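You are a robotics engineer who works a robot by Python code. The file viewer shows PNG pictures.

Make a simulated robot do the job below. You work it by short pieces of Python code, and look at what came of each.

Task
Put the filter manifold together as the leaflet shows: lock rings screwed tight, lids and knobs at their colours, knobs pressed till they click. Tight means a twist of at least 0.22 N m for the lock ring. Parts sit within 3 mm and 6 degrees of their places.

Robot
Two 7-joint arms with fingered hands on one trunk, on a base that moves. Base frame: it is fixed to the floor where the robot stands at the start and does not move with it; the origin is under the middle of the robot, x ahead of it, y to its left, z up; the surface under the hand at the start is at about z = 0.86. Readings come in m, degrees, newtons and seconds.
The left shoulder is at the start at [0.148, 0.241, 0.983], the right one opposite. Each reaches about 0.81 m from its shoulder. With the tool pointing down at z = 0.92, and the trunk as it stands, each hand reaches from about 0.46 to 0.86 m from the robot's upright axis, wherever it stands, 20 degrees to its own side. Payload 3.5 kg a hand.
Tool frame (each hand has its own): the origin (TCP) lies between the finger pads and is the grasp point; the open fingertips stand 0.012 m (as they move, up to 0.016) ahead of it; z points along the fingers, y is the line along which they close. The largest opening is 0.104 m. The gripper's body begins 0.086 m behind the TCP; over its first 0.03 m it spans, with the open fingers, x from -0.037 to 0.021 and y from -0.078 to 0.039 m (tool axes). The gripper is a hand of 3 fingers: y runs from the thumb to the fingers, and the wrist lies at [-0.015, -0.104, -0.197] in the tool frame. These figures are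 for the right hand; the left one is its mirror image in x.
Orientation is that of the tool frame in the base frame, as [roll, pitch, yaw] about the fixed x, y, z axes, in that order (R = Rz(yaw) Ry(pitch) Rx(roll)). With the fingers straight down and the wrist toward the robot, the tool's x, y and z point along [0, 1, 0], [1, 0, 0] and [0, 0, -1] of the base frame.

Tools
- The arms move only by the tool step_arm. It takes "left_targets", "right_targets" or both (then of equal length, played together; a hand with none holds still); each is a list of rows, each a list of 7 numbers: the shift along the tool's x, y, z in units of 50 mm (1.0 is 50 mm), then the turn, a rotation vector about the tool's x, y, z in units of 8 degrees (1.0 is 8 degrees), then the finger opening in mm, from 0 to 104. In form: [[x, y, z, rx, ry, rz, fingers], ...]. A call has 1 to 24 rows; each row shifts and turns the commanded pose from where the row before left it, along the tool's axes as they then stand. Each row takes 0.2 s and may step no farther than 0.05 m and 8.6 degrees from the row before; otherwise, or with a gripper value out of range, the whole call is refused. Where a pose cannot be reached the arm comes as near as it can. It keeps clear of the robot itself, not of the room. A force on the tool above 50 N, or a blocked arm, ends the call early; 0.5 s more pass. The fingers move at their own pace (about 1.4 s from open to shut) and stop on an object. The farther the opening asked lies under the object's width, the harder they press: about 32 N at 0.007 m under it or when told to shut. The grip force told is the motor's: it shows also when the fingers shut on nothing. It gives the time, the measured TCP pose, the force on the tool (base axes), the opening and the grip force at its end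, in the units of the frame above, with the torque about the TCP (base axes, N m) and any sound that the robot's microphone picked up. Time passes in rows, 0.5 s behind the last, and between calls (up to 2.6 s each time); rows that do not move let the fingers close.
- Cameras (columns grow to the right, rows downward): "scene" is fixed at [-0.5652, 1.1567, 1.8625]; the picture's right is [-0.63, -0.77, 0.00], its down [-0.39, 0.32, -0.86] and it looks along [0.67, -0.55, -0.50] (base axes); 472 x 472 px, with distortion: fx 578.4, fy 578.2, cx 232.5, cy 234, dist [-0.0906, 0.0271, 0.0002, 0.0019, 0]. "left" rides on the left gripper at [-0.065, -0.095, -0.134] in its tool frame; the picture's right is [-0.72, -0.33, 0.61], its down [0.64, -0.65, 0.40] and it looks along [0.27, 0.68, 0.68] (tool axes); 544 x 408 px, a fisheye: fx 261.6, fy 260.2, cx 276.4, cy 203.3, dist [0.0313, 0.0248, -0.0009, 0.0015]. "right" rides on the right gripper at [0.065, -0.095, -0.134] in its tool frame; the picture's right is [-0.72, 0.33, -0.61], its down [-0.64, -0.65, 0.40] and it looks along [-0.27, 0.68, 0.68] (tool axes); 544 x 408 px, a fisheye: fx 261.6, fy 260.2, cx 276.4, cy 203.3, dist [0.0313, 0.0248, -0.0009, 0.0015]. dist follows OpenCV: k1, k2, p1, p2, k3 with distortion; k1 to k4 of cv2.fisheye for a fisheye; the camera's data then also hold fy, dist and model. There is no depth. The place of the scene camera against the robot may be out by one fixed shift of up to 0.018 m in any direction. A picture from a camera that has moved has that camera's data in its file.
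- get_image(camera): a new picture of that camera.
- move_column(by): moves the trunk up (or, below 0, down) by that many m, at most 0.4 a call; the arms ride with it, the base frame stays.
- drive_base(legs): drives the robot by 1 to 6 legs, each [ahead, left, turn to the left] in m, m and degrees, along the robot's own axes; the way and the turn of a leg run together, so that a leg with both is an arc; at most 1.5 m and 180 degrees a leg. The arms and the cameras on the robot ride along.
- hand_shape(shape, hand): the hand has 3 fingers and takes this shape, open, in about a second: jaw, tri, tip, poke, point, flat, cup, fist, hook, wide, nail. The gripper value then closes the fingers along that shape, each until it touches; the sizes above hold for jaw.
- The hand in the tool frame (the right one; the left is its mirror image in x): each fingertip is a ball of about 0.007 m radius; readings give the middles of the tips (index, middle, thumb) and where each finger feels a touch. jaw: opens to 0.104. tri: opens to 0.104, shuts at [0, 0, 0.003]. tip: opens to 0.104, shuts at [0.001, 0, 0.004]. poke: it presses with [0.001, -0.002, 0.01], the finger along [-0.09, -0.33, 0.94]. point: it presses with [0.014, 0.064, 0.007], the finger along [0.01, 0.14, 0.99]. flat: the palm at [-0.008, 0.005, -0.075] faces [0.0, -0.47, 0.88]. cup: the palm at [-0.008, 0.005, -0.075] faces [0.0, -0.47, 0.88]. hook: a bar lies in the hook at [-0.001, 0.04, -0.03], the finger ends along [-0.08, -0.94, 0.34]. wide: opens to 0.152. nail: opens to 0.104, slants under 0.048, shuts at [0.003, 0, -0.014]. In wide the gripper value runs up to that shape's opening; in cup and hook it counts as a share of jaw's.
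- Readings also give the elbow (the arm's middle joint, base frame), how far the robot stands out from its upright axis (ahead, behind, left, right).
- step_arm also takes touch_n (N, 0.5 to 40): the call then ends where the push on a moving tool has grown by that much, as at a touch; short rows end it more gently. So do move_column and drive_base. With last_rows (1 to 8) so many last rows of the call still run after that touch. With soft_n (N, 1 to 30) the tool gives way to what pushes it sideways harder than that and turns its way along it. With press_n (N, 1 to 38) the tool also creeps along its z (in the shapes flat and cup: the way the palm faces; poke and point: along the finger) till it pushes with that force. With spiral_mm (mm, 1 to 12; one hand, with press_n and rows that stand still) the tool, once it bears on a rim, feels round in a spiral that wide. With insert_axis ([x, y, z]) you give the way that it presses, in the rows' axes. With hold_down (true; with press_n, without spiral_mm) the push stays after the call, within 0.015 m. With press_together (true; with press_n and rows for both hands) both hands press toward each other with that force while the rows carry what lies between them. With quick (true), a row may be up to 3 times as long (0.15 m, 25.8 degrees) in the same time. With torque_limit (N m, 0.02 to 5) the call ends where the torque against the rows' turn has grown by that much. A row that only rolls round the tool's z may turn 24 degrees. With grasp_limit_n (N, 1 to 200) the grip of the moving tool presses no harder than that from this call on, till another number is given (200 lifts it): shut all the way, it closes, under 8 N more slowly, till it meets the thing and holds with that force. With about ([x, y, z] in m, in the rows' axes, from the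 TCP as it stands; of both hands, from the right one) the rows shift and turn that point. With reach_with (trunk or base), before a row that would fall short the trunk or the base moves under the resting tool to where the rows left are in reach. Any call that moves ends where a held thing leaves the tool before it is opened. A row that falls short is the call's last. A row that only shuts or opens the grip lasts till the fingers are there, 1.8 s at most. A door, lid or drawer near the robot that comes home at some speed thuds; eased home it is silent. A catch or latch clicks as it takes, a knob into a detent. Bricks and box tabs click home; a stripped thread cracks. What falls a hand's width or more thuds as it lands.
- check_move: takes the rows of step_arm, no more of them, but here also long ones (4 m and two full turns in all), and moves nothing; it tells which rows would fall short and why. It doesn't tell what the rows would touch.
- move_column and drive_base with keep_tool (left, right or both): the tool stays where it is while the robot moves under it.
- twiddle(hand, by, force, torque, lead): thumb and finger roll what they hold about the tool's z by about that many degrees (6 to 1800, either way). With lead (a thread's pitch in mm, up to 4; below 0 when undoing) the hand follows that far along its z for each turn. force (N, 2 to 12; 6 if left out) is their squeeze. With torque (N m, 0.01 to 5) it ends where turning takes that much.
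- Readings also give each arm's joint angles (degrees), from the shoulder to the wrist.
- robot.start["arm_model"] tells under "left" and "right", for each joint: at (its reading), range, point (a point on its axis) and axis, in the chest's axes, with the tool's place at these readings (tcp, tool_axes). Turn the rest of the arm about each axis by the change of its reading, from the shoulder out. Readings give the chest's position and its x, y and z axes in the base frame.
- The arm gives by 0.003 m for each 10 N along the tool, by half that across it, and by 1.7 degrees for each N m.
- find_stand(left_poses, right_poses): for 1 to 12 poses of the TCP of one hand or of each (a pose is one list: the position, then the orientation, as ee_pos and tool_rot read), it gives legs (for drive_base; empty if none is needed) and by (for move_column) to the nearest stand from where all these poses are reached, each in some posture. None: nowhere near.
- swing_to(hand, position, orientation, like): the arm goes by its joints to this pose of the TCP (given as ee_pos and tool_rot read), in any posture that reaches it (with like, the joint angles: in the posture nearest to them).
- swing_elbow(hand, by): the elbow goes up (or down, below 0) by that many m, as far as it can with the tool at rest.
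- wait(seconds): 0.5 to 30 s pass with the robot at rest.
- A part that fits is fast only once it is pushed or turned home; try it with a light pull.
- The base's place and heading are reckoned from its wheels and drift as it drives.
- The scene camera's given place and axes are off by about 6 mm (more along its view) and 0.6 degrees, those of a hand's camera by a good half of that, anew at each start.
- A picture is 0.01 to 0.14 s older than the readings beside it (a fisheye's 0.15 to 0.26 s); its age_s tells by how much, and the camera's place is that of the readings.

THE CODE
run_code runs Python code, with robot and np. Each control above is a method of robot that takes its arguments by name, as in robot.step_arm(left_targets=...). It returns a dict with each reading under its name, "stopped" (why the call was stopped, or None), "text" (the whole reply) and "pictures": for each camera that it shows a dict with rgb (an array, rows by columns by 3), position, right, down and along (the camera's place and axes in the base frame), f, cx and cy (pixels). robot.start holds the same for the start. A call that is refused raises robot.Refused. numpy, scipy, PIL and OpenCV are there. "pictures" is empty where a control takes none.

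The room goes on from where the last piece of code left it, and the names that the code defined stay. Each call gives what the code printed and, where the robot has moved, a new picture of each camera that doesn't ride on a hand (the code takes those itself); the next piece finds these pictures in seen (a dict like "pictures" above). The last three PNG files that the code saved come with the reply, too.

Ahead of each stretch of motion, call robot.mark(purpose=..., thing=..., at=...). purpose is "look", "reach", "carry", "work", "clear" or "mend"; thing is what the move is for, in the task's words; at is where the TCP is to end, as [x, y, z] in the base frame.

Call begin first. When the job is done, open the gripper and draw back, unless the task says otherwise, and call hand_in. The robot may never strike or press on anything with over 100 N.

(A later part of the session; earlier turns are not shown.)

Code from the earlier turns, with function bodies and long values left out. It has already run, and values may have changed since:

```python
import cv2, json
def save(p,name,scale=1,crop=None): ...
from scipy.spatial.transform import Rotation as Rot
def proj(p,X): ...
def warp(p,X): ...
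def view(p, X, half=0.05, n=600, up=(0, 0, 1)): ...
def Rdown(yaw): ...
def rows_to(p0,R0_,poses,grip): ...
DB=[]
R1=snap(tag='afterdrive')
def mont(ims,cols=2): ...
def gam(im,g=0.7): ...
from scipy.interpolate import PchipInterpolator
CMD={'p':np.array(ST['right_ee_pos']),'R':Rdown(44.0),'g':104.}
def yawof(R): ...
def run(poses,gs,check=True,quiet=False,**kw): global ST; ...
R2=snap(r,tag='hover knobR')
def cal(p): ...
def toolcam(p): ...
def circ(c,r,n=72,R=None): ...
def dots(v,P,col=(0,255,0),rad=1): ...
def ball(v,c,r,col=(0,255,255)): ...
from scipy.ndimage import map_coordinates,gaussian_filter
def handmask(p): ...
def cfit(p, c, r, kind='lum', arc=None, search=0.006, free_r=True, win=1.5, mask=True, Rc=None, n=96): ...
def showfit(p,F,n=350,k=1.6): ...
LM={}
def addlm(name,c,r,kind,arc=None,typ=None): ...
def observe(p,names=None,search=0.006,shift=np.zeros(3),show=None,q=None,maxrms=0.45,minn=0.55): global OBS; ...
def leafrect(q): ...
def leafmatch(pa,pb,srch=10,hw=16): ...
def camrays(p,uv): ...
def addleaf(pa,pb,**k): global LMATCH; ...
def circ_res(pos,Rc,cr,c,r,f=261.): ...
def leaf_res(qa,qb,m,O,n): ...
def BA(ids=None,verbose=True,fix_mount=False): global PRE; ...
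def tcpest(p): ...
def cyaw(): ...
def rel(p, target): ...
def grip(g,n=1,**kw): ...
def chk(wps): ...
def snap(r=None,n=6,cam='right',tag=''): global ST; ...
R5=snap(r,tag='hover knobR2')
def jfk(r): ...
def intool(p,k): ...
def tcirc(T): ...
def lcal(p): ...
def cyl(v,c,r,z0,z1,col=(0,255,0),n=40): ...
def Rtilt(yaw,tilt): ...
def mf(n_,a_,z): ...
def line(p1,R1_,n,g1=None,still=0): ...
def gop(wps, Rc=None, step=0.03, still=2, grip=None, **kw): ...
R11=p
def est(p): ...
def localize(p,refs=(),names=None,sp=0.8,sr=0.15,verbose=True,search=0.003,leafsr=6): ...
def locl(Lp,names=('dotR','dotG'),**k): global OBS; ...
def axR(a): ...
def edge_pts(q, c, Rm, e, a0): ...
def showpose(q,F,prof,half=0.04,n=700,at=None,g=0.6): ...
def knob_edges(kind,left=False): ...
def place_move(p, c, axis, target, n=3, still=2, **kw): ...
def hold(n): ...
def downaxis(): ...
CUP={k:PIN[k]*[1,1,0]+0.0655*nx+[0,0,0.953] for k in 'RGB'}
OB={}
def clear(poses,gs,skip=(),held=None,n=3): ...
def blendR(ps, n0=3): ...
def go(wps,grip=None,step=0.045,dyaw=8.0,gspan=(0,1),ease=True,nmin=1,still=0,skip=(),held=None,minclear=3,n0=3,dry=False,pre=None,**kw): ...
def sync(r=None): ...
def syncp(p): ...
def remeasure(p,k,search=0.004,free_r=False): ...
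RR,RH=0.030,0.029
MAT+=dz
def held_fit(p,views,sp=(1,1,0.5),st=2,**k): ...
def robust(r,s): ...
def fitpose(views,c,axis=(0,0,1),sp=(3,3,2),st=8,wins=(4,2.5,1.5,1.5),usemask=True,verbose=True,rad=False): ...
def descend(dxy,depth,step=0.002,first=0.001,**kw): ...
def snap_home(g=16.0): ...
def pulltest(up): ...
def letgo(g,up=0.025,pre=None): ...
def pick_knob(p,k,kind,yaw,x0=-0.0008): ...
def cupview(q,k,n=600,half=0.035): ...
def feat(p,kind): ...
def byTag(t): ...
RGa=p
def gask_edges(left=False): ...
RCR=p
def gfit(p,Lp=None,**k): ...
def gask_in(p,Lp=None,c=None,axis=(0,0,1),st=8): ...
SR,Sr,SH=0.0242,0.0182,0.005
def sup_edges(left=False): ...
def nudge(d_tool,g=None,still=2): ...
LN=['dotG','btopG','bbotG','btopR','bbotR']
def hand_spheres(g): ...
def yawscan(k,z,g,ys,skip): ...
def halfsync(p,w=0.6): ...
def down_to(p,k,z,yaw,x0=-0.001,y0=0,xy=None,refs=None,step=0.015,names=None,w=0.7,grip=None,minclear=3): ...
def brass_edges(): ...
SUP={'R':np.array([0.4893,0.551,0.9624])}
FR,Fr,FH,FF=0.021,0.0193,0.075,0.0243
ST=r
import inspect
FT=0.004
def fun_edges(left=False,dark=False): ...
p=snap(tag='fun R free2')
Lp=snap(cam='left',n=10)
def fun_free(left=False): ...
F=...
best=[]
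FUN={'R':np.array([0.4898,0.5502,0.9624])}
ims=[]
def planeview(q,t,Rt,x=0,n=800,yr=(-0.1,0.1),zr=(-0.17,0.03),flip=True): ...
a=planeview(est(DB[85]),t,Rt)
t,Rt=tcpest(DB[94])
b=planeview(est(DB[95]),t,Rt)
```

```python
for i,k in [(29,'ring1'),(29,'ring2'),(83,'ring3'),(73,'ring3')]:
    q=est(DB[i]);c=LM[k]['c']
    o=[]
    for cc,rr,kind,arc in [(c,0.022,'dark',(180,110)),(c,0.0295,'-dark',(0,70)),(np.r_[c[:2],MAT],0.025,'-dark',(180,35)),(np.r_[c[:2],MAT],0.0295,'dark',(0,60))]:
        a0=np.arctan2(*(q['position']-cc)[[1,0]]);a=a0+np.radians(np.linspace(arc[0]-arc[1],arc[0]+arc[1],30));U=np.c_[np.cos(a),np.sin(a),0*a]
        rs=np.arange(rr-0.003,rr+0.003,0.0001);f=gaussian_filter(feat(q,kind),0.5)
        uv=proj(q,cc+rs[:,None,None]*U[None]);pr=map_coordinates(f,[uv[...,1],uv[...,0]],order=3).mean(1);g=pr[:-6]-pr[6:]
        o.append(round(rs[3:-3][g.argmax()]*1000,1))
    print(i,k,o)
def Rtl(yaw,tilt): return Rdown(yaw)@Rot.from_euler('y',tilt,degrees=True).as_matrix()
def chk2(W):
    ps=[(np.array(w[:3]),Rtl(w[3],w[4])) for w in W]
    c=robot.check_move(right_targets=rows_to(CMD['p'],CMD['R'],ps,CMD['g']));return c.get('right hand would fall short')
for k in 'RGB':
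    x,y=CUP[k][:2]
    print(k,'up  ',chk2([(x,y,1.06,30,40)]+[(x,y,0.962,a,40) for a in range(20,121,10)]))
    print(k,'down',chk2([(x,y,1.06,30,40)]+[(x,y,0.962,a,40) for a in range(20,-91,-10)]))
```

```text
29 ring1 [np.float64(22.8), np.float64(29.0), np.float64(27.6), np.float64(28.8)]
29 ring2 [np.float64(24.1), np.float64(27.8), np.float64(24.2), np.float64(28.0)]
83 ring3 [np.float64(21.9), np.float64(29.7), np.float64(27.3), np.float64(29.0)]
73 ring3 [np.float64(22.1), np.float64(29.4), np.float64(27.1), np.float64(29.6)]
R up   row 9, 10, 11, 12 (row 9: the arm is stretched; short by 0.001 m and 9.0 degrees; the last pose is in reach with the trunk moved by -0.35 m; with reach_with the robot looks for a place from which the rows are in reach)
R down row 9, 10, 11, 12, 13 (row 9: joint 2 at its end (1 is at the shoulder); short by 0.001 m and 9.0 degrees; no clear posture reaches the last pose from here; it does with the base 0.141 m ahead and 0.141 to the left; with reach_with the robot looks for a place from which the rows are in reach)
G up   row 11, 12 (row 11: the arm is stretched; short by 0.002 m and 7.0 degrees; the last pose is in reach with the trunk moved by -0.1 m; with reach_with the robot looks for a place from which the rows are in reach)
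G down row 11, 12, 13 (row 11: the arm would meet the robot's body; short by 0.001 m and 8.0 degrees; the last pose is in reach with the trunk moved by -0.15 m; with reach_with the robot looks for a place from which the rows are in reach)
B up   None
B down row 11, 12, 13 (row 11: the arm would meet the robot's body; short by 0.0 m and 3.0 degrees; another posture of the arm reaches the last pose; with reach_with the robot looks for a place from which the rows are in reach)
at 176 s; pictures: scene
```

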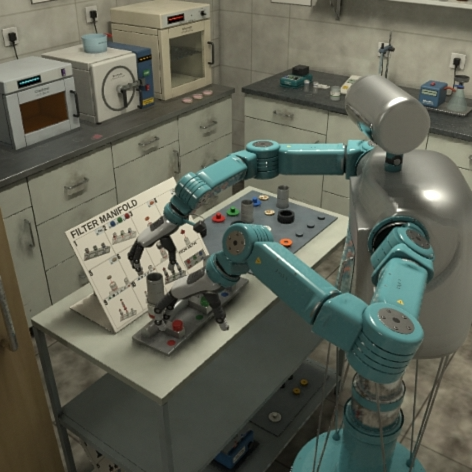

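```python
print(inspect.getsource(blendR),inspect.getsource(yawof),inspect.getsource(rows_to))
def yt(R_): return np.degrees(np.arctan2(R_[1,1],R_[0,1])),np.degrees(np.arctan2(R_[2,0],-R_[2,2]))
def plan2(wps,step=0.045,dyaw=8.0,grip=None,ease=True,gspan=(0,1),nmin=1,piv=None):
    piv=np.zeros(3) if piv is None else np.array(piv)
    y0,t0=yt(CMD['R'])
    W=np.array([list(CMD['p']+CMD['R']@piv)+[y0,t0]]+[list(w)+[0]*(5-len(w)) for w in wps],float)
    cost=lambda D:np.maximum(np.linalg.norm(np.diff(D[:,:3],axis=0),axis=1)/step,np.linalg.norm(np.diff(D[:,3:],axis=0),axis=1)/dyaw)+1e-9
    s=np.r_[0,np.cumsum(cost(W)+1e-6)]
    f=PchipInterpolator(s,W) if len(W)>2 else (lambda x: W[0]+(np.asarray(x)[...,None]/s[-1])*(W[1]-W[0]))
    ss=np.linspace(0,s[-1],600);c=np.r_[0,np.cumsum(cost(f(ss)))]
    n=max(nmin,int(np.ceil(c[-1]-1e-3)));w=np.ones(n)
    if ease and n>=3: n+=1;w=np.ones(n);w[0]=0.55;w[-1]=0.45
    u=np.cumsum(w)/w.sum();Q=f(np.interp(u*c[-1],c,ss))
    g1=CMD['g'] if grip is None else grip
    gs=CMD['g']+(g1-CMD['g'])*np.clip((u-gspan[0])/(gspan[1]-gspan[0]),0,1)
    E=Rot.from_matrix(Rtl(y0,t0).T@CMD['R']).as_rotvec();ps=[]
    for i,q in enumerate(Q):
        R_=Rtl(q[3],q[4])@Rot.from_rotvec(E*max(0,1-(i+1)/min(3,n))).as_matrix();ps.append((q[:3]-R_@piv,R_))
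    return ps,[float(g) for g in gs]
def go2(wps,grip=None,step=0.045,dyaw=8.0,gspan=(0,1),ease=True,nmin=1,still=0,skip=(),held=None,minclear=3,dry=False,pre=None,piv=None,**kw):
    ps,gs=plan2(wps,step,dyaw,grip,ease,gspan,nmin,piv)
    cl=clear(ps,gs,skip,held);print('rows',len(ps),'clearance',cl)
    if dry:
        print(robot.check_move(right_targets=rows_to(CMD['p'],CMD['R'],ps[::1 if len(ps)<=24 else 2][:24],gs[::1 if len(ps)<=24 else 2][:24])).get('right hand would fall short'));return
    if cl and min(v[0] for v in cl.values())<minclear: raise Exception('too close')
    ps+= [ps[-1]]*still;gs+=[gs[-1]]*still
    if pre: ps=[(CMD['p'].copy(),CMD['R'].copy())]*len(pre)+ps;gs=[float(x) for x in pre]+gs
    return run(ps,gs,**kw)
def yawscan2(k,z,g,ys,tilt,skip):
    c0=dict(CMD)
    for y in ys:
        CMD['p']=np.array([k[0],k[1],z+0.04]);CMD['R']=Rtl(y,tilt);CMD['g']=g
        cl=clear([(np.array([k[0],k[1],z]),Rtl(y,tilt))],[g],skip=skip);CMD.update(c0)
        print(y,cl,'|',(chk2([(0.6,0.25,1.08,10,30),(k[0],k[1],z+0.1,y,tilt),(k[0],k[1],z,y,tilt)]) or 'ok')[:70])
for k in ['ring1','ring2','ring3']:
    print(k);yawscan2(LM[k]['c'],0.889,76,range(-80,41,20),40,[k])
# funnel against the hand
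for th in [30,35,40,45]:
    S=hand_spheres(55);P=S[:,:3]@Rtl(0,th).T;a=np.hypot(P[:,0],P[:,1])-0.021;b=P[:,2]-0.074
    d=np.hypot(np.maximum(a,0),np.maximum(b,0))-S[:,3];d[[0,5,10]]=1;print(th,np.sort(d)[:5].round(4),np.argsort(d)[:5])
```

```text
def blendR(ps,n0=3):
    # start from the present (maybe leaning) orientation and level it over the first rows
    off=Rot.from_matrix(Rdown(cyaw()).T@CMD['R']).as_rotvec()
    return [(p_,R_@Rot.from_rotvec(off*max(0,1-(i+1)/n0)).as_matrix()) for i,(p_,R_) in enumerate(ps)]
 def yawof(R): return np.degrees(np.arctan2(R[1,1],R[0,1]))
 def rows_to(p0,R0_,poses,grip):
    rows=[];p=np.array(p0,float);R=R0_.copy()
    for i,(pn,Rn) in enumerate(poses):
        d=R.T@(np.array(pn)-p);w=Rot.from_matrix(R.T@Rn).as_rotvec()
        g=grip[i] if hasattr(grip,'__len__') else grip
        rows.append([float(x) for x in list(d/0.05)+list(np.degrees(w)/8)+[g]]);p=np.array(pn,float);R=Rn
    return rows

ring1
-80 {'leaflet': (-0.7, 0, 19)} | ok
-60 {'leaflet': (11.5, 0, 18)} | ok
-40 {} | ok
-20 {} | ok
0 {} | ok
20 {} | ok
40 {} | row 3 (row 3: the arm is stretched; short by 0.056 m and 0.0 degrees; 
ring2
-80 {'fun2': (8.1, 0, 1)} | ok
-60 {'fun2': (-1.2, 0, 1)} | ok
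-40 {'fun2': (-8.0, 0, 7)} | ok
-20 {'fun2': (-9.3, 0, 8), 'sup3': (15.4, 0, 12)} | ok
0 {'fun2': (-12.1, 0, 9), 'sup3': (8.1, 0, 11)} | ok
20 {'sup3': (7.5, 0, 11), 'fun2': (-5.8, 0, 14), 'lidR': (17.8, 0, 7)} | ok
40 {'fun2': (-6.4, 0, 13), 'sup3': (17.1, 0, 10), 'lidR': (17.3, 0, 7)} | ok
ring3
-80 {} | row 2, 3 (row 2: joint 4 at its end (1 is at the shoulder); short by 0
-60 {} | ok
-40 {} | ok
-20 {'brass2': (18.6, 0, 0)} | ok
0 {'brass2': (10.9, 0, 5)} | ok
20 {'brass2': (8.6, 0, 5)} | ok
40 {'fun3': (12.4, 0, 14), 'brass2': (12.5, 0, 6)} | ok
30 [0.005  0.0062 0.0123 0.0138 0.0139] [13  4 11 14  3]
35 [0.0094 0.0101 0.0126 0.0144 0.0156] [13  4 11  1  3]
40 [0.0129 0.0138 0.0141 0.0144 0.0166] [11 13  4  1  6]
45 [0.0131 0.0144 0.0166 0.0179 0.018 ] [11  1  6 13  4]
at 176 s; pictures: scene
```

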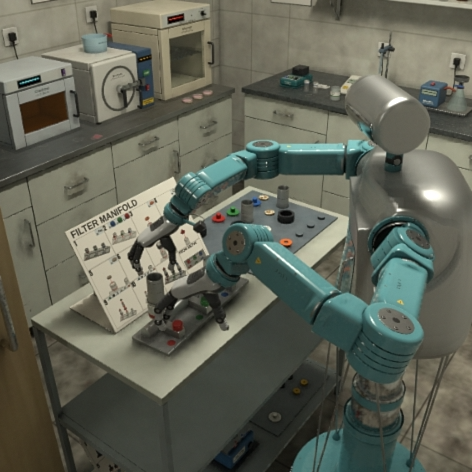

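```python
PIV=np.array([-0.0013,0.0015,0.0035]);c=LM['ring1']['c']
W=[(0.515,0.44,1.072,50,5),(0.655,0.21,1.035,22,25),(c[0]-0.02,c[1]-0.004,0.965,2,39),(c[0],c[1],0.938,0,40),(c[0],c[1],0.925,0,40)]
go2(W,grip=78,piv=PIV,dry=True)
robot.mark(purpose='reach',thing='lock ring',at=[0.830,0.168,0.889])
r=go2(W,grip=78,piv=PIV,still=2,minclear=8)
p=snap(r,tag='hover ring1');localize(p,[R5,R2,RGa])
F=remeasure(p,'ring1')
v=view(est(p),c-[0,0,0.01],0.08,700);v['rgb']=gam(v,0.6);cyl(v,c,0.0295,MAT,0.8943)
save(v['rgb'],'a.png');save(p['rgb'],'b.png',2)
```

```text
rows 15 clearance {'funR': (19.0, 0, 0)}
None
rows 15 clearance {'funR': (19.0, 0, 0)}
stopped: None | t 180.0 | pos [0.8314, 0.1629, 0.9273] rot [-179.8, -40.2, 89.9] F [-0.4, 0.4, 0.4] M [0.02, 0.01, -0.01] w 0.0774 gf 0.1
   meas-cmd mm [ 2.8 -3.9 -1.2] {'right_mean force': [0.26, 0.12, 0.05]}
loc right 96 [ 0.48  0.86  0.67  0.02 -0.02 -0.  ] sd [0.44 0.29 0.68 0.15 0.15 0.22] [('ring1', 0.4)] []
ring1 shift mm [ 0. -0.  0.] rms 0.14 n 0.74 r 21.91
at 180 s; pictures: scene, a.png, b.png
```

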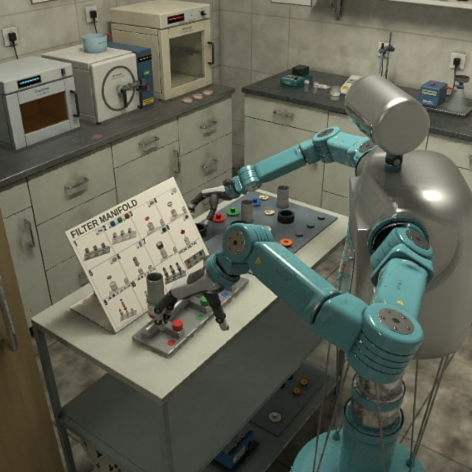

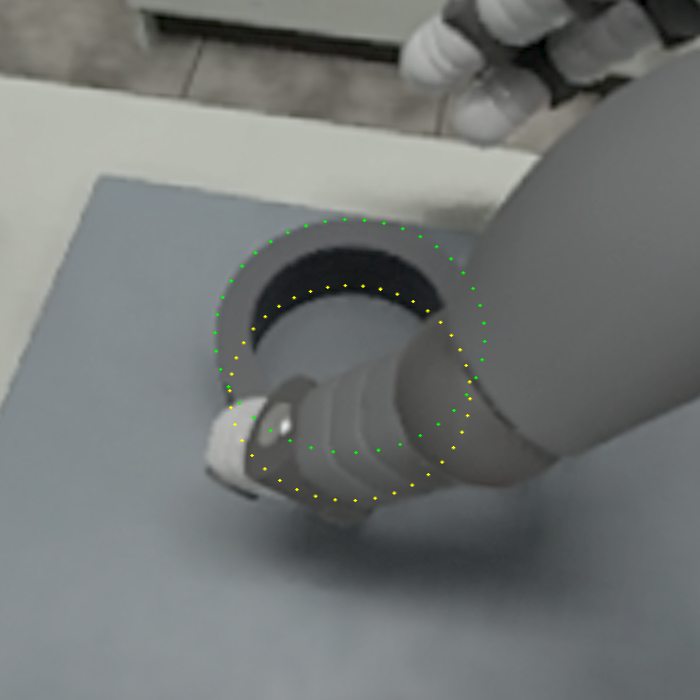

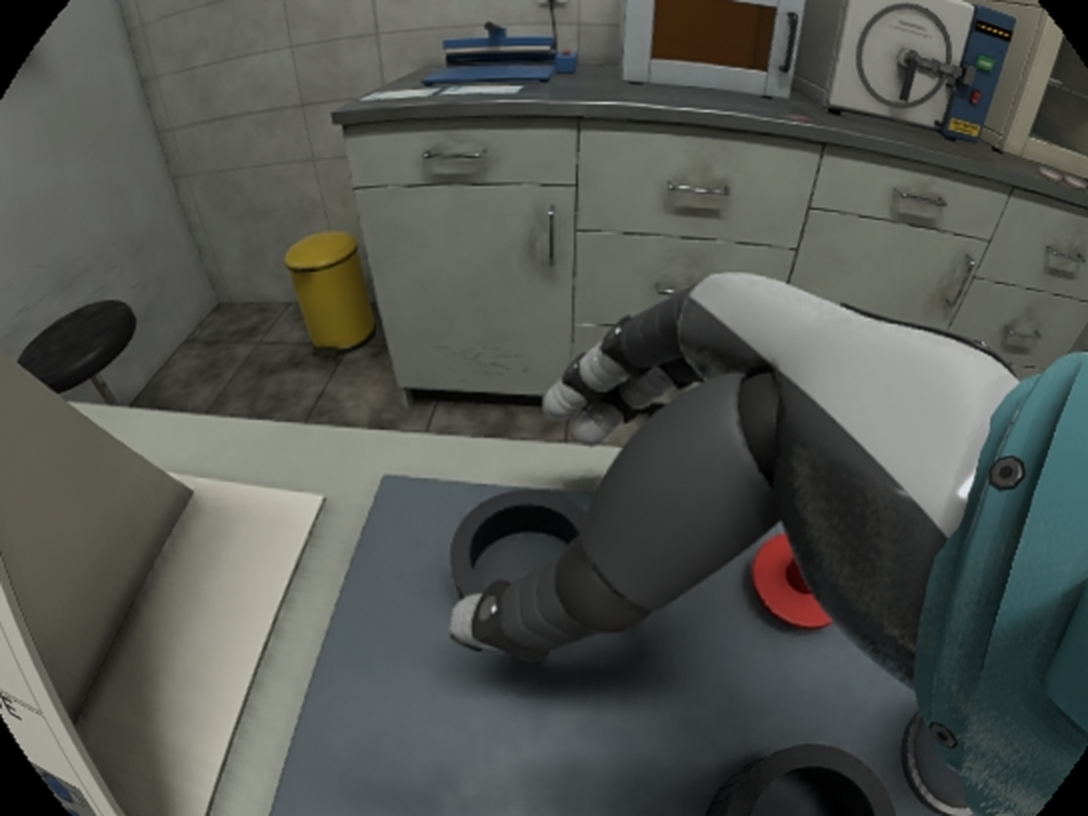

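```python
def ring_edges(left=False):
    if left: return [('s',RO,-0.026,-0.002,1,'lum',-1),('s',RO,-0.026,-0.002,-1,'lum',-1),('c',RO,-RH,0,70,'lum',-1),('c',RO,0,-100,20,'any'),('c',RO,0,100,20,'any')]
    return [('c',Ri,0,180,110,'lum',-1),('c',RO,0,180,180,'any'),('c',RO,-RH,0,75,'lum',-1)]
RO,Ri,RH=0.0295,0.0219,0.0283
RPROF=[(RO,0),(Ri,0),(RO,-RH)]
F=fitpose([(est(p),ring_edges(),0.35)],LM['ring1']['c'],sp=(1.5,1.5,1.5),st=0.2,wins=(2,1.5,1.2))
t,Rt=tcpest(p);print('pivot',t+Rt@PIV,'ring',F['c'])
halfsync(p,0.8);c=LM['ring1']['c']
r=go2([(c[0],c[1],0.908,0,40),(c[0],c[1],0.8858,0,40)],piv=PIV,step=0.015,skip=['ring1'],still=2,grip=74)
p=snap(r,tag='at ring1');localize(p,[])
F=fitpose([(est(p),ring_edges(),0.35)],LM['ring1']['c'],sp=(1.5,1.5,1.5),st=0.2,wins=(2,1.5,1.2))
t,Rt=tcpest(p);print('pivot',t+Rt@PIV,'ring-pivot',(F['c']-t-Rt@PIV)*1000)
save(showpose(est(p),F,RPROF,0.07,700)['rgb'],'a.png')
```

```text
fit c [0.8301 0.1681 0.8944] axis [ 0.0001 -0.0002  1.    ] tilt 0.0 dr -0.00 sd [0.6  0.39 0.96 0.2  0.2 ] [(26, 0.1), (20, 0.1)]
pivot [0.8334 0.165  0.9245] ring [0.8301 0.1681 0.8944]
rows 4 clearance {}
stopped: None | t 181.3 | pos [0.8273, 0.1677, 0.8882] rot [179.6, -39.8, 90.3] F [-0.2, 0.3, 2.0] M [-0.01, 0.03, -0.01] w 0.0742 gf 0.0
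   meas-cmd mm [-1.3  0.9 -1.1] {'right_mean force': [0.46, 0.23, 0.23]}
loc right 97 [0.54 0.34 0.43 0.01 0.01 0.  ] sd [0.49 0.29 0.61 0.15 0.15 0.22] [('ring1', 0.4)] []
fit c [0.8298 0.1679 0.8946] axis [-0.0005  0.0001  1.    ] tilt 0.0 dr 0.00 sd [0.43 0.32 0.64 0.19 0.18] [(22, 0.09), (27, 0.1), (5, 0.17)]
pivot [0.8294 0.1693 0.8851] ring-pivot [ 0.4563 -1.3392  9.441 ]
at 181 s; pictures: scene, a.png
```

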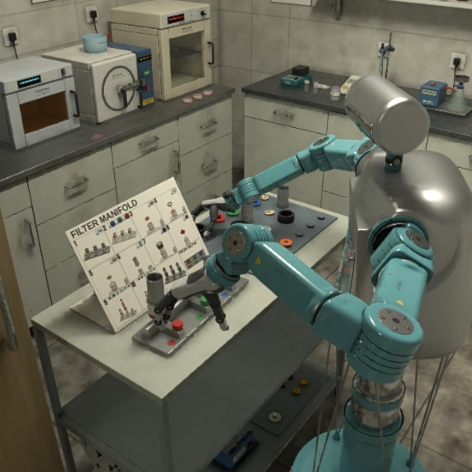

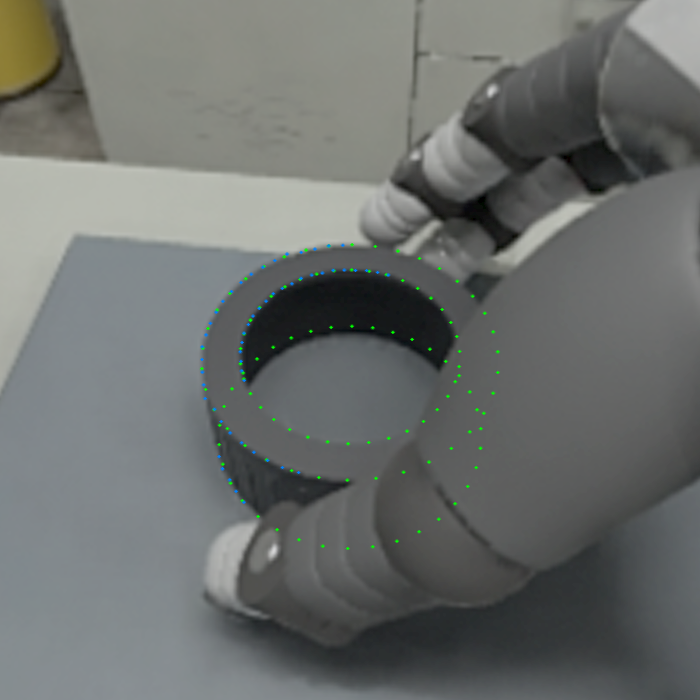

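```python
c=CMD['p'].copy();Rc=CMD['R'].copy()
r=run([(c,Rc)]*7,[68.,63.,59.,55.,51.,51.,51.],check=False)
T=np.array(r['right_touch']);print(T,r['right_fingertips'])
p=snap(r,tag='grip ring1');LM['ring1']['alive']=False
F=fitpose([(est(p),ring_edges(),0.35)],LM['ring1']['c'],sp=(2,2,1.5),st=3,wins=(3,2,1.5,1.2))
t,Rt=tcpest(p);print('ring-pivot',(F['c']-t-Rt@PIV)*1000,'touch world',(t+T@Rt.T-F['c']).round(4))
save(showpose(est(p),F,RPROF,0.07,700)['rgb'],'a.png')
```

```text
stopped: None | t 184.0 | pos [0.8275, 0.1676, 0.8885] rot [179.4, -39.8, 90.2] F [0.1, 0.0, -0.3] M [-0.03, -0.04, -0.03] w 0.0538 gf 9.2
   meas-cmd mm [-1.1  0.8 -0.8] {'right_mean force': [-0.01, -0.01, 0.0], 'right_touch': [[0.0038, 0.029, 0.0029], [-0.0112, 0.0297, 0.0043], [0.0011, -0.0297, 0.0029]]}
[[ 0.0038  0.029   0.0029]
 [-0.0112  0.0297  0.0043]
 [ 0.0011 -0.0297  0.0029]] [[0.006, 0.0336, 0.0038], [-0.0115, 0.0341, 0.0035], [-0.0004, -0.035, 0.0029]]
fit c [0.8282 0.1668 0.8939] axis [-0.0094 -0.0064  0.9999] tilt 0.7 dr 0.00 sd [0.76 0.54 1.23 1.43 0.79] [(16, 0.15), (22, 0.06)]
ring-pivot [-0.8186 -2.0214  8.9243] touch world [[ 0.0283  0.0055 -0.005 ]
 [ 0.0291 -0.0052 -0.0156]
 [-0.0304  0.0036 -0.0072]]
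at 184 s; pictures: scene, a.png
```

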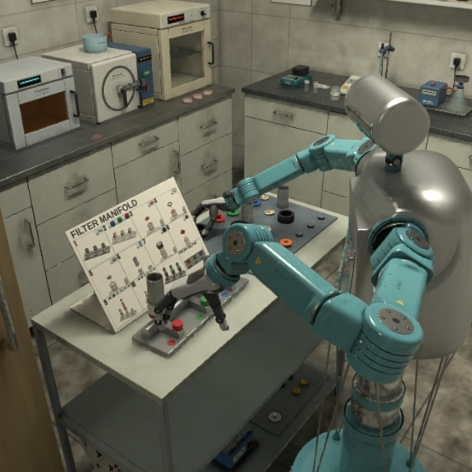

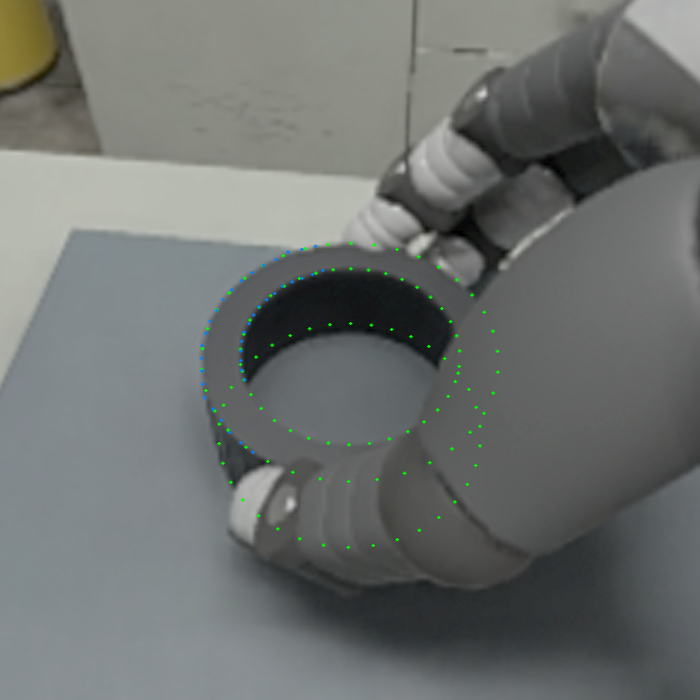

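```python
r=run([(c,Rc)]*3,[47.,47.,47.],check=False)
T=np.array(r['right_touch']);print(T,r['right_fingertips'])
p=snap(r,tag='grip ring1b')
def ring_held(): return [('c',Ri,0,195,75,'lum',-1),('c',RO,0,255,65,'any'),('c',RO,0,150,12,'any'),('c',RO,-RH,292,12,'lum',-1),('c',0.027,-RH,175,35,'lum')]
F=fitpose([(est(p),ring_held()[:4],0.35)],F['c'],sp=(2,2,1.5),st=3,wins=(3,2,1.5,1.2),usemask=False)
t,Rt=tcpest(p);print('ring-pivot',(F['c']-t-Rt@PIV)*1000,'touch world',(t+T@Rt.T-F['c']).round(4),np.hypot(*(t+T@Rt.T-F['c'])[:,:2].T))
a=showpose(est(p),F,RPROF+[(0.027,-RH)],0.05,700);b=view(est(p),F['c'],0.05,700)
save(mont([a,gam(b,0.45)]),'a.png')
```

```text
stopped: None | t 185.1 | pos [0.8275, 0.1676, 0.8885] rot [179.4, -39.8, 90.2] F [0.2, 0.6, 1.0] M [0.03, -0.02, 0.0] w 0.05 gf 11.3
   meas-cmd mm [-1.1  0.8 -0.8] {'right_mean force': [-0.1, 0.21, 0.45], 'right_touch': [[0.0054, 0.0288, 0.0027], [-0.0112, 0.0292, 0.0039], [-0.0008, -0.0284, 0.0029]]}
[[ 0.0054  0.0288  0.0027]
 [-0.0112  0.0292  0.0039]
 [-0.0008 -0.0284  0.0029]] [[0.006, 0.0336, 0.0038], [-0.0115, 0.0341, 0.0035], [-0.0005, -0.0338, 0.0027]]
fit c [0.8284 0.1665 0.8942] axis [ 0.0018 -0.0148  0.9999] tilt 0.9 dr 0.00 sd [0.46 0.34 0.61 0.73 0.59] [(25, 0.1), (21, 0.08), (4, 0.13), (5, 0.28)]
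ring-pivot [-0.6433 -2.3235  9.2194] touch world [[ 0.0279  0.0069 -0.0041]
 [ 0.0284 -0.0051 -0.0156]
 [-0.0293  0.0024 -0.0087]] [0.0288 0.0288 0.0294]
at 185 s; pictures: scene, a.png
```

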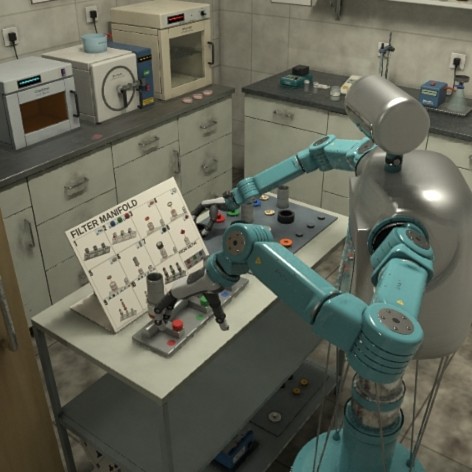

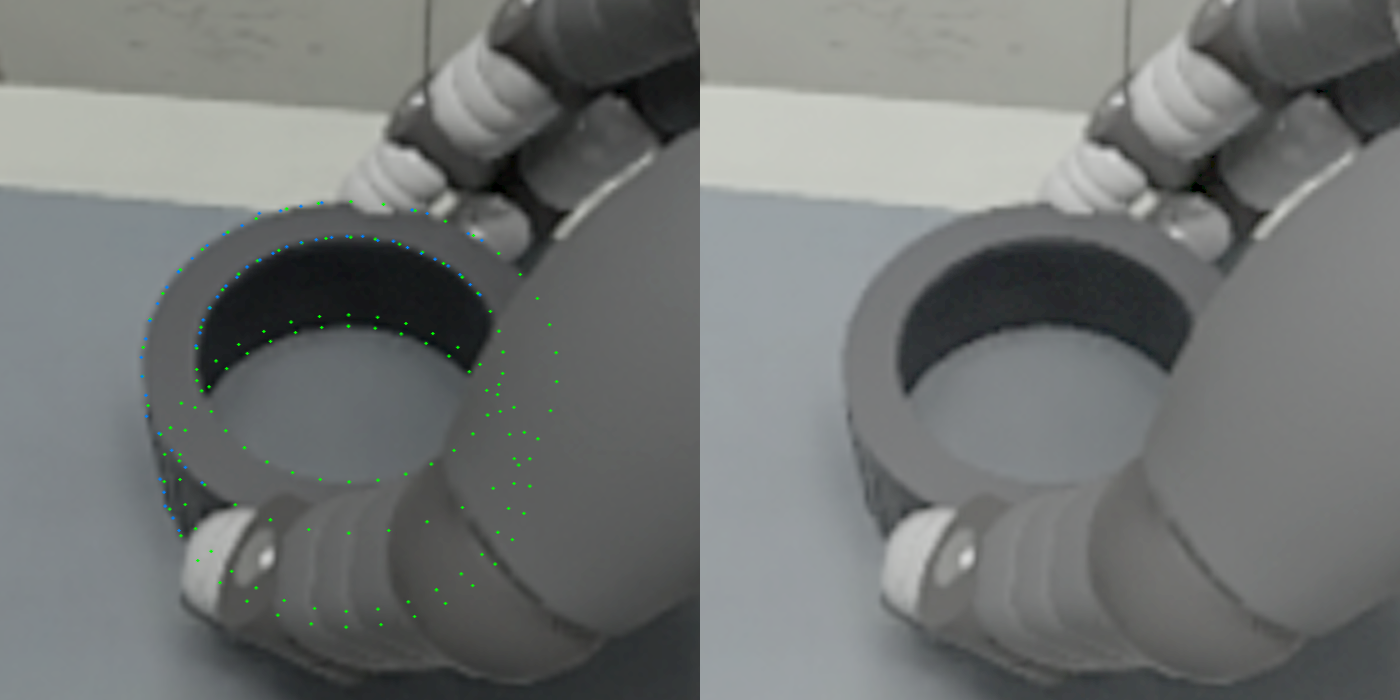

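```python
q=est(DB[97]);Fq=fitpose([(q,ring_held()[:4],0.35)],LM['ring1']['c'],sp=(2,2,0.3),st=0.1,wins=(2,1.5,1.2),usemask=False)
for rb in [0.026,0.0264,0.0268,0.0272]:
    Fq2=fitpose([(q,ring_held()[:4]+[('c',rb,-RH,180,35,'lum')],0.35)],Fq['c'],sp=(2,2,1),st=3,wins=(1.5,1.2),usemask=False)
```

```text
fit c [0.8299 0.168  0.8944] axis [-0.0002 -0.      1.    ] tilt 0.0 dr 0.00 sd [0.24 0.16 0.26 0.1  0.1 ] [(25, 0.09), (21, 0.09), (6, 0.14), (6, 0.25)]
fit c [0.8297 0.1678 0.8944] axis [-0.0127 -0.0142  0.9998] tilt 1.1 dr 0.00 sd [0.41 0.31 0.49 0.51 0.31] [(25, 0.09), (21, 0.11), (6, 0.17), (6, 0.25), (11, 0.17)]
fit c [0.8296 0.1678 0.8946] axis [-0.0043 -0.0084  1.    ] tilt 0.5 dr 0.00 sd [0.4  0.3  0.48 0.48 0.3 ] [(25, 0.1), (21, 0.09), (6, 0.14), (6, 0.24), (11, 0.1)]
fit c [0.8296 0.1678 0.8949] axis [ 0.0031 -0.0016  1.    ] tilt 0.2 dr 0.00 sd [0.4  0.31 0.49 0.48 0.31] [(25, 0.1), (21, 0.1), (6, 0.14), (6, 0.27), (11, 0.16)]
fit c [0.8295 0.1678 0.895 ] axis [0.0085 0.0048 1.    ] tilt 0.6 dr 0.00 sd [0.43 0.33 0.51 0.54 0.34] [(25, 0.09), (21, 0.16), (6, 0.14), (6, 0.31), (11, 0.25)]
at 185 s; pictures: none, as the robot has not moved
```

```python
RB=0.0267
def ring_held(): return [('c',Ri,0,195,75,'lum',-1),('c',RO,0,255,65,'any'),('c',RO,0,150,12,'any'),('c',RO,-RH,292,12,'lum',-1),('c',RB,-RH,180,35,'lum')]
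F=fitpose([(est(p),ring_held(),0.35)],F['c'],sp=(2,2,1.5),st=3,wins=(1.5,1.2),usemask=False)
t,Rt=tcpest(p);HELD=((F['c']-t)@Rt,F['R'][:,2]@Rt);print(HELD)
OB.pop('ring1',None)
def ringsph(): 
    Rm=axR(HELD[1]);return np.array([(*(HELD[0]+Rm@[0.0255*np.cos(a),0.0255*np.sin(a),h]),0.004) for a in np.arange(12)*np.pi/6 for h in (-0.004,-0.0243)])
hr=ringsph();c=CMD['p']+CMD['R']@HELD[0];fx,fy=FUN['R'][:2];zt=1.0374+RH+0.008
W=[(c[0],c[1],0.925,0,40),(c[0]-0.05,c[1]-0.003,0.99,5,40),(0.64,0.24,1.06,30,40),(fx+0.015,fy-0.06,1.095,62,40),(fx,fy,zt+0.012,70,40),(fx,fy,zt,70,40)]
go2(W,piv=HELD[0],held=hr,dry=True)
```

```text
fit c [0.8283 0.1665 0.8945] axis [ 0.0078 -0.0098  0.9999] tilt 0.7 dr -0.00 sd [0.47 0.34 0.56 0.52 0.29] [(25, 0.11), (21, 0.1), (5, 0.21), (5, 0.29), (11, 0.07)]
(array([ 0.003 ,  0.0008, -0.0053]), array([ 0.6325,  0.0158, -0.7744]))
rows 16 clearance {'funR': (7.4, 15, 25)}
None
at 185 s; pictures: scene
```

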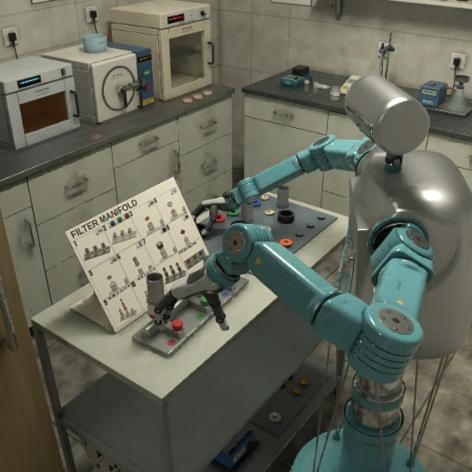

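```python
robot.mark(purpose='carry',thing='lock ring',at=[0.490,0.550,0.972])
r=go2(W,piv=HELD[0],held=hr,still=2)
print(r.get('right_touch'))
p=snap(r,tag='ring over R');localize(p,[RCR,R11,R1])
Lp=snap(cam='left',n=10);locl(Lp,LN)
t,Rt=tcpest(p);F=fitpose([(est(p),ring_held(),0.35)],t+Rt@HELD[0],Rt@HELD[1],sp=(1,1,1),st=2,wins=(2,1.5,1.2),usemask=False)
top=FUN['R']+[0,0,FH];print((F['c']-t)@Rt*1000,F['R'][:,2]@Rt,'off',(F['c']-top)*1000)
a=showpose(est(p),F,RPROF,0.06,700,at=top+[0,0,0.015]);dots(a,circ(top,FR,36),(255,0,0))
b=showpose(est(Lp),F,RPROF,0.06,700,at=top+[0,0,0.015]);dots(b,circ(top,FR,36),(255,0,0))
save(mont([a,b]),'a.png');save(p['rgb'],'b.png',2)
```

```text
rows 16 clearance {'funR': (7.4, 15, 25)}
stopped: None | t 189.0 | pos [0.4851, 0.5539, 1.0672] rot [179.9, -39.7, 160.1] F [-1.2, -0.3, -1.4] M [0.0, -0.02, -0.01] w 0.0503 gf 15.4
   meas-cmd mm [-3.4  4.1 -0.6] {'right_mean force': [-0.01, 0.03, -0.51], 'right_touch': [[0.0053, 0.0287, 0.0039], [-0.0107, 0.0292, 0.0042], [0.0004, -0.0296, 0.0029]]}
[[0.0053, 0.0287, 0.0039], [-0.0107, 0.0292, 0.0042], [0.0004, -0.0296, 0.0029]]
loc right 100 [-0.45 -0.76  0.27  0.01  0.01  0.23] sd [0.19 0.2  0.18 0.07 0.06 0.04] [('dotR', 0.5), ('btopR', 0.7), ('bbotR', 1.0)] [(9, 0.2), (4, 0.4), (18, 0.2)]
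loc left 101 [ 0.43  0.03  0.33  0.01  0.04 -0.01] sd [0.51 0.7  0.66 0.06 0.06 0.06] [('dotG', 0.2), ('btopG', 0.7), ('bbotG', 0.5), ('btopR', 0.5), ('bbotR', 0.2)] [(28, 0.1)]
fit c [0.4869 0.5533 1.073 ] axis [ 0.0749 -0.0156  0.9971] tilt 4.4 dr -0.00 sd [0.16 0.47 0.44 0.38 0.45] [(25, 0.09), (18, 0.1), (6, 0.09), (6, 0.1), (11, 0.11)]
[ 1.9709  0.9197 -5.5645] [ 0.5788  0.0121 -0.8154] off [-2.921   3.113  35.6074]
at 189 s; pictures: scene, a.png, b.png
```

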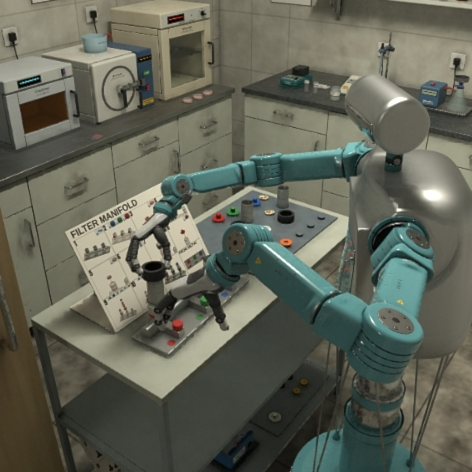

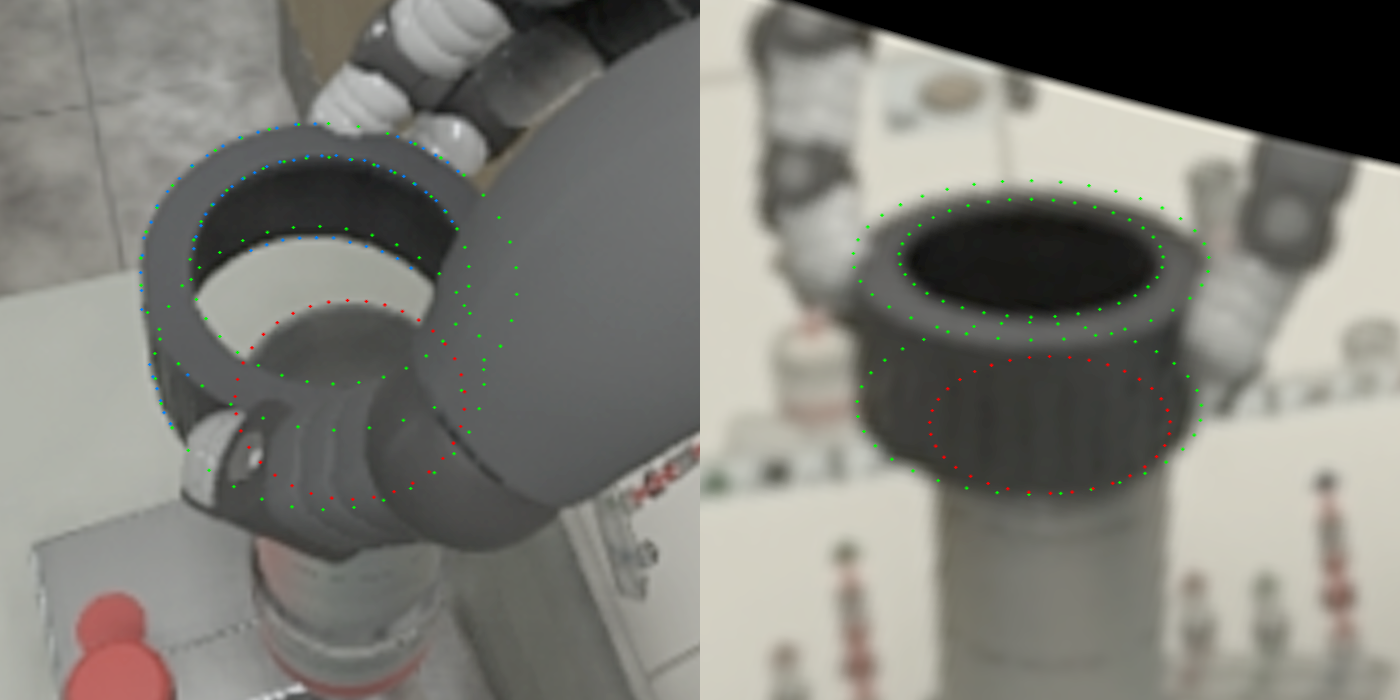

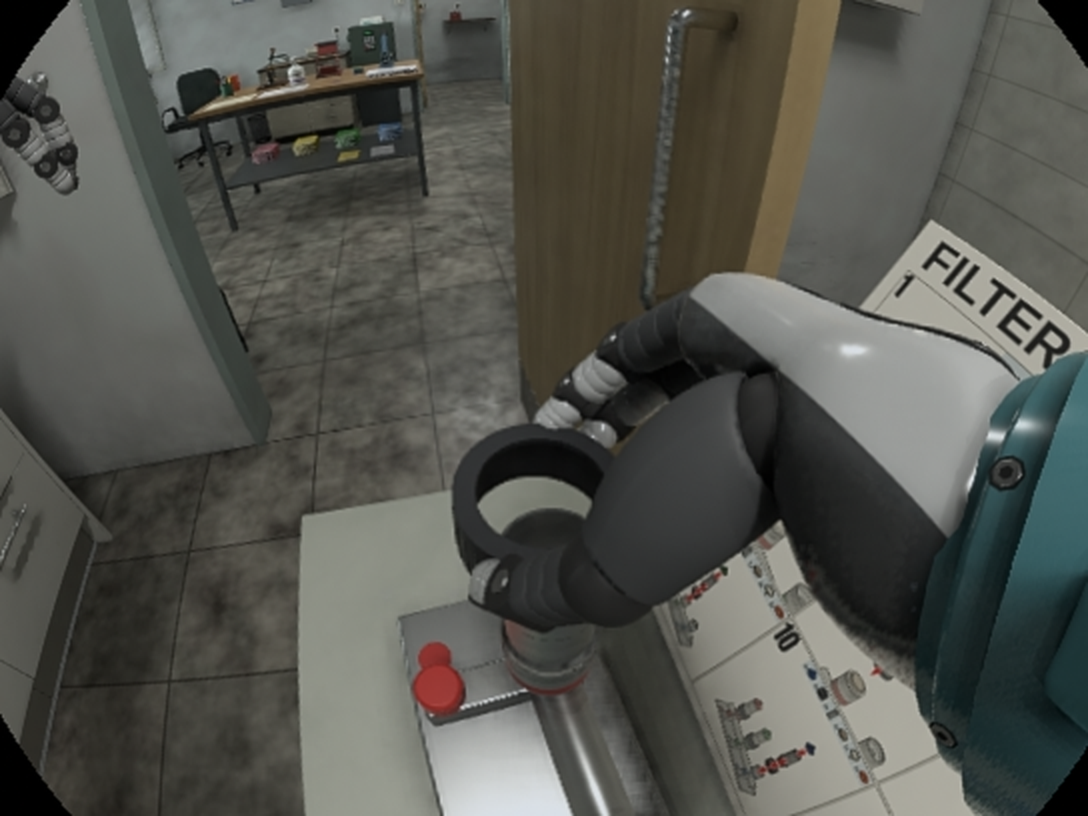

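```python
HELD=((F['c']-t)@Rt,F['R'][:,2]@Rt)
def place_path(p,c,axis,targets,still=2,g=None,gain=1.0,**kw):
    t,Rt=tcpest(p);Rr=axR(axis).T;ps=[];n=len(targets);w=Rot.from_matrix(Rr).as_rotvec()
    for i,(tg,u) in enumerate(targets):
        Ru=Rot.from_rotvec(w*u).as_matrix();tn=np.array(tg)-Ru@(np.array(c)-t);ps.append((CMD['p']+tn-t,Ru@CMD['R']))
    ps+=[ps[-1]]*still
    return run(ps,[float(CMD['g'] if g is None else g)]*len(ps),**kw)
def ringview(tag,left=True,refs=None,top_=None,half=0.05):
    global p,Lp,F,t,Rt
    p=snap(ST,tag=tag);localize(p,refs or [RCR,R11,R1])
    t,Rt=tcpest(p);F=fitpose([(est(p),ring_held()[:4] if t[2]<1.06 else ring_held(),0.35)],t+Rt@HELD[0],Rt@HELD[1],sp=(1,1,1),st=3,wins=(2.5,1.5,1.2),usemask=False)
    print('in tool',(F['c']-t)@Rt*1000,F['R'][:,2]@Rt,'off top',(F['c']-top)*1000)
    a=showpose(est(p),F,RPROF[:2],half,600);dots(a,circ(top,FR,36),(255,0,0));ims=[a,gam(view(est(p),F['c'],half,600),0.6)]
    if left:
        Lp=snap(cam='left',n=10);locl(Lp,LN)
        b=showpose(est(Lp),F,RPROF,half,600);dots(b,circ(top,FR,36),(255,0,0));ims+=[b,gam(view(est(Lp),F['c'],half,600),0.6)]
    save(mont(ims),'a.png')
c=F['c'];d=top[:2]-c[:2]
r=place_path(p,c,F['R'][:,2],[(np.r_[c[:2]+0.6*d,c[2]-0.001],0.6),(np.r_[top[:2],c[2]-0.004],1),(np.r_[top[:2],c[2]-0.012],1),(np.r_[top[:2],c[2]-0.021],1),(np.r_[top[:2],top[2]+0.009],1)])
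ringview('ring on top R')
```

```text
stopped: None | t 190.4 | pos [0.4884, 0.5486, 1.0395] rot [179.2, -35.6, 160.4] F [-1.1, -0.8, -0.3] M [0.0, 0.01, 0.0] w 0.0503 gf 15.9
   meas-cmd mm [-3.4  2.  -1.5] {'right_mean force': [0.15, 0.07, -0.42], 'right_touch': [[0.0053, 0.0288, 0.0031], [-0.0109, 0.0289, 0.0032], [-0.0008, -0.0281, 0.0028]]}
loc right 102 [-0.12  0.06 -0.66  0.13 -0.08  0.17] sd [0.13 0.14 0.17 0.06 0.06 0.04] [('dotR', 0.4), ('btopR', 0.5), ('bbotR', 0.8)] [(9, 0.2), (18, 0.1)]
fit c [0.4903 0.5485 1.0446] axis [ 0.0167 -0.0207  0.9996] tilt 1.5 dr 0.00 sd [0.15 0.44 0.48 0.88 0.58] [(25, 0.1), (16, 0.11), (6, 0.1), (6, 0.07)]
in tool [ 1.7431  0.6213 -5.7978] [ 0.563   0.0002 -0.8264] off top [ 0.5069 -1.7013  7.1756]
loc left 103 [0.07 0.23 0.2  0.   0.03 0.02] sd [0.51 0.71 0.65 0.06 0.06 0.06] [('dotG', 0.3), ('btopG', 0.7), ('bbotG', 0.5), ('btopR', 0.4), ('bbotR', 0.3)] [(24, 0.1)]
at 190 s; pictures: scene, a.png
```

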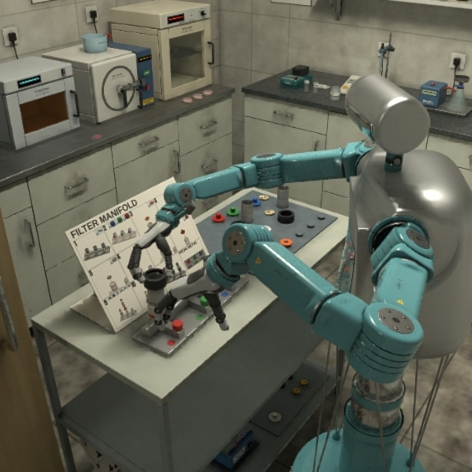

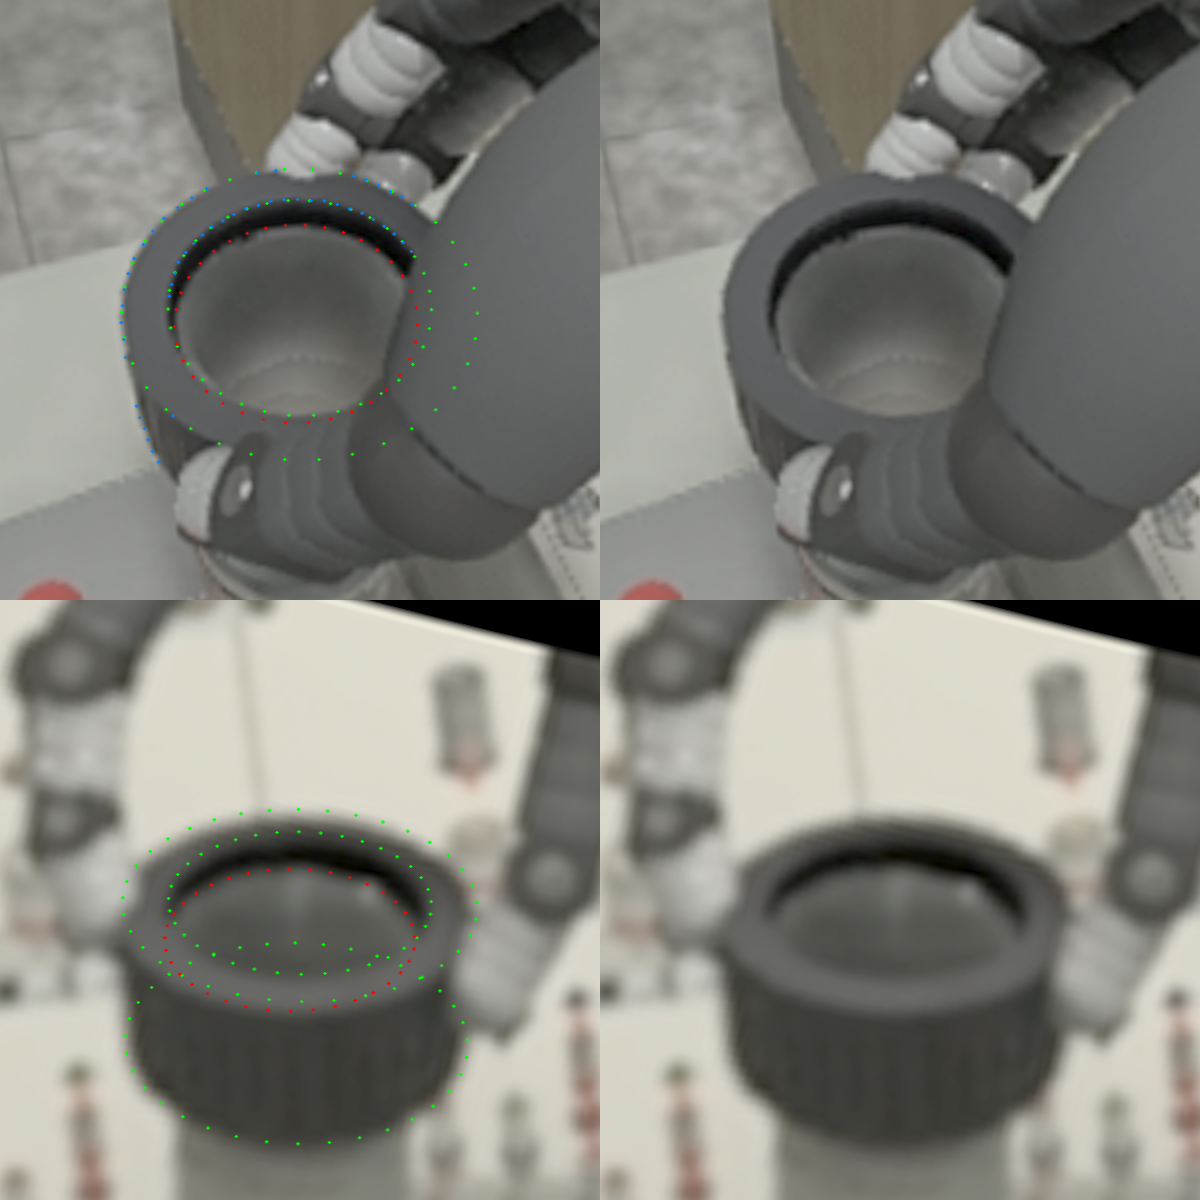

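```python
def ring_left(): return [('s',RO,-0.026,-0.017,1,'lum',-1),('s',RO,-0.026,-0.017,-1,'lum',-1),('c',RO,-RH,0,70,'lum',-1),('c',RO,0,180,50,'lum',-1),('c',Ri,0,180,60,'lum',-1)]
F2=fitpose([(est(p),ring_held()[:4],0.35),(est(Lp),ring_left(),0.4)],F['c'],F['R'][:,2],sp=(2,2,2),st=3,wins=(2.5,1.5,1.2),usemask=False,rad=True)
print('off',(F2['c']-top)*1000,'in tool',(F2['c']-t)@Rt*1000,F2['R'][:,2]@Rt)
F2=fitpose([(est(p),ring_held()[:4],0.35),(est(Lp),ring_left(),0.4)],F['c'],F['R'][:,2],sp=(2,2,2),st=3,wins=(2.5,1.5,1.2),usemask=False)
print('off',(F2['c']-top)*1000,'in tool',(F2['c']-t)@Rt*1000,F2['R'][:,2]@Rt)
G=fitpose([(est(p),[('c',FR,0,195,65,'lum')],0.35),(est(Lp),[('c',FR,0,180,55,'lum'),('s',FR,-0.06,-0.035,1,'any'),('s',FR,-0.06,-0.035,-1,'any')],0.4)],top,sp=(1.5,1.5,0.4),st=0.3,wins=(1.5,1.2),usemask=False)
print('ring-funnel',(F2['c']-G['c'])*1000)
a=showpose(est(p),F2,RPROF[:2],0.04,600);dots(a,circ(G['c'],FR,36),(255,0,0))
b=showpose(est(Lp),F2,RPROF,0.04,600);dots(b,circ(G['c'],FR,36),(255,0,0));save(mont([a,b]),'a.png')
```

```text
fit c [0.4904 0.5492 1.0434] axis [ 0.0246 -0.028   0.9993] tilt 2.1 dr 0.17 sd [0.18 0.4  0.23 1.01 0.5 ] [(25, 0.12), (15, 0.17), (6, 0.05), (6, 0.17), (4, 0.18), (7, 0.37), (23, 0.25), (16, 0.18), (5, 0.17)]
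off [ 0.6211 -1.0203  6.0395] in tool [ 1.1779  1.2845 -4.7938] [ 0.5549 -0.004  -0.8319]
fit c [0.4903 0.5491 1.0436] axis [ 0.0237 -0.0296  0.9993] tilt 2.2 dr 0.00 sd [0.16 0.41 0.18 1.05 0.51] [(25, 0.19), (15, 0.18), (6, 0.09), (6, 0.1), (4, 0.23), (7, 0.32), (23, 0.25), (16, 0.18), (5, 0.17)]
off [ 0.5001 -1.0623  6.2356] in tool [ 1.3735  1.2066 -4.8962] [ 0.5551 -0.0058 -0.8318]
fit c [0.49   0.5499 1.0372] axis [-0.     -0.0012  1.    ] tilt 0.1 dr -0.00 sd [0.17 0.22 0.19 0.26 0.29] [(20, 0.09), (18, 0.1), (19, 0.11), (20, 0.01)]
ring-funnel [ 0.2925 -0.7489  6.42  ]
at 190 s; pictures: a.png
```

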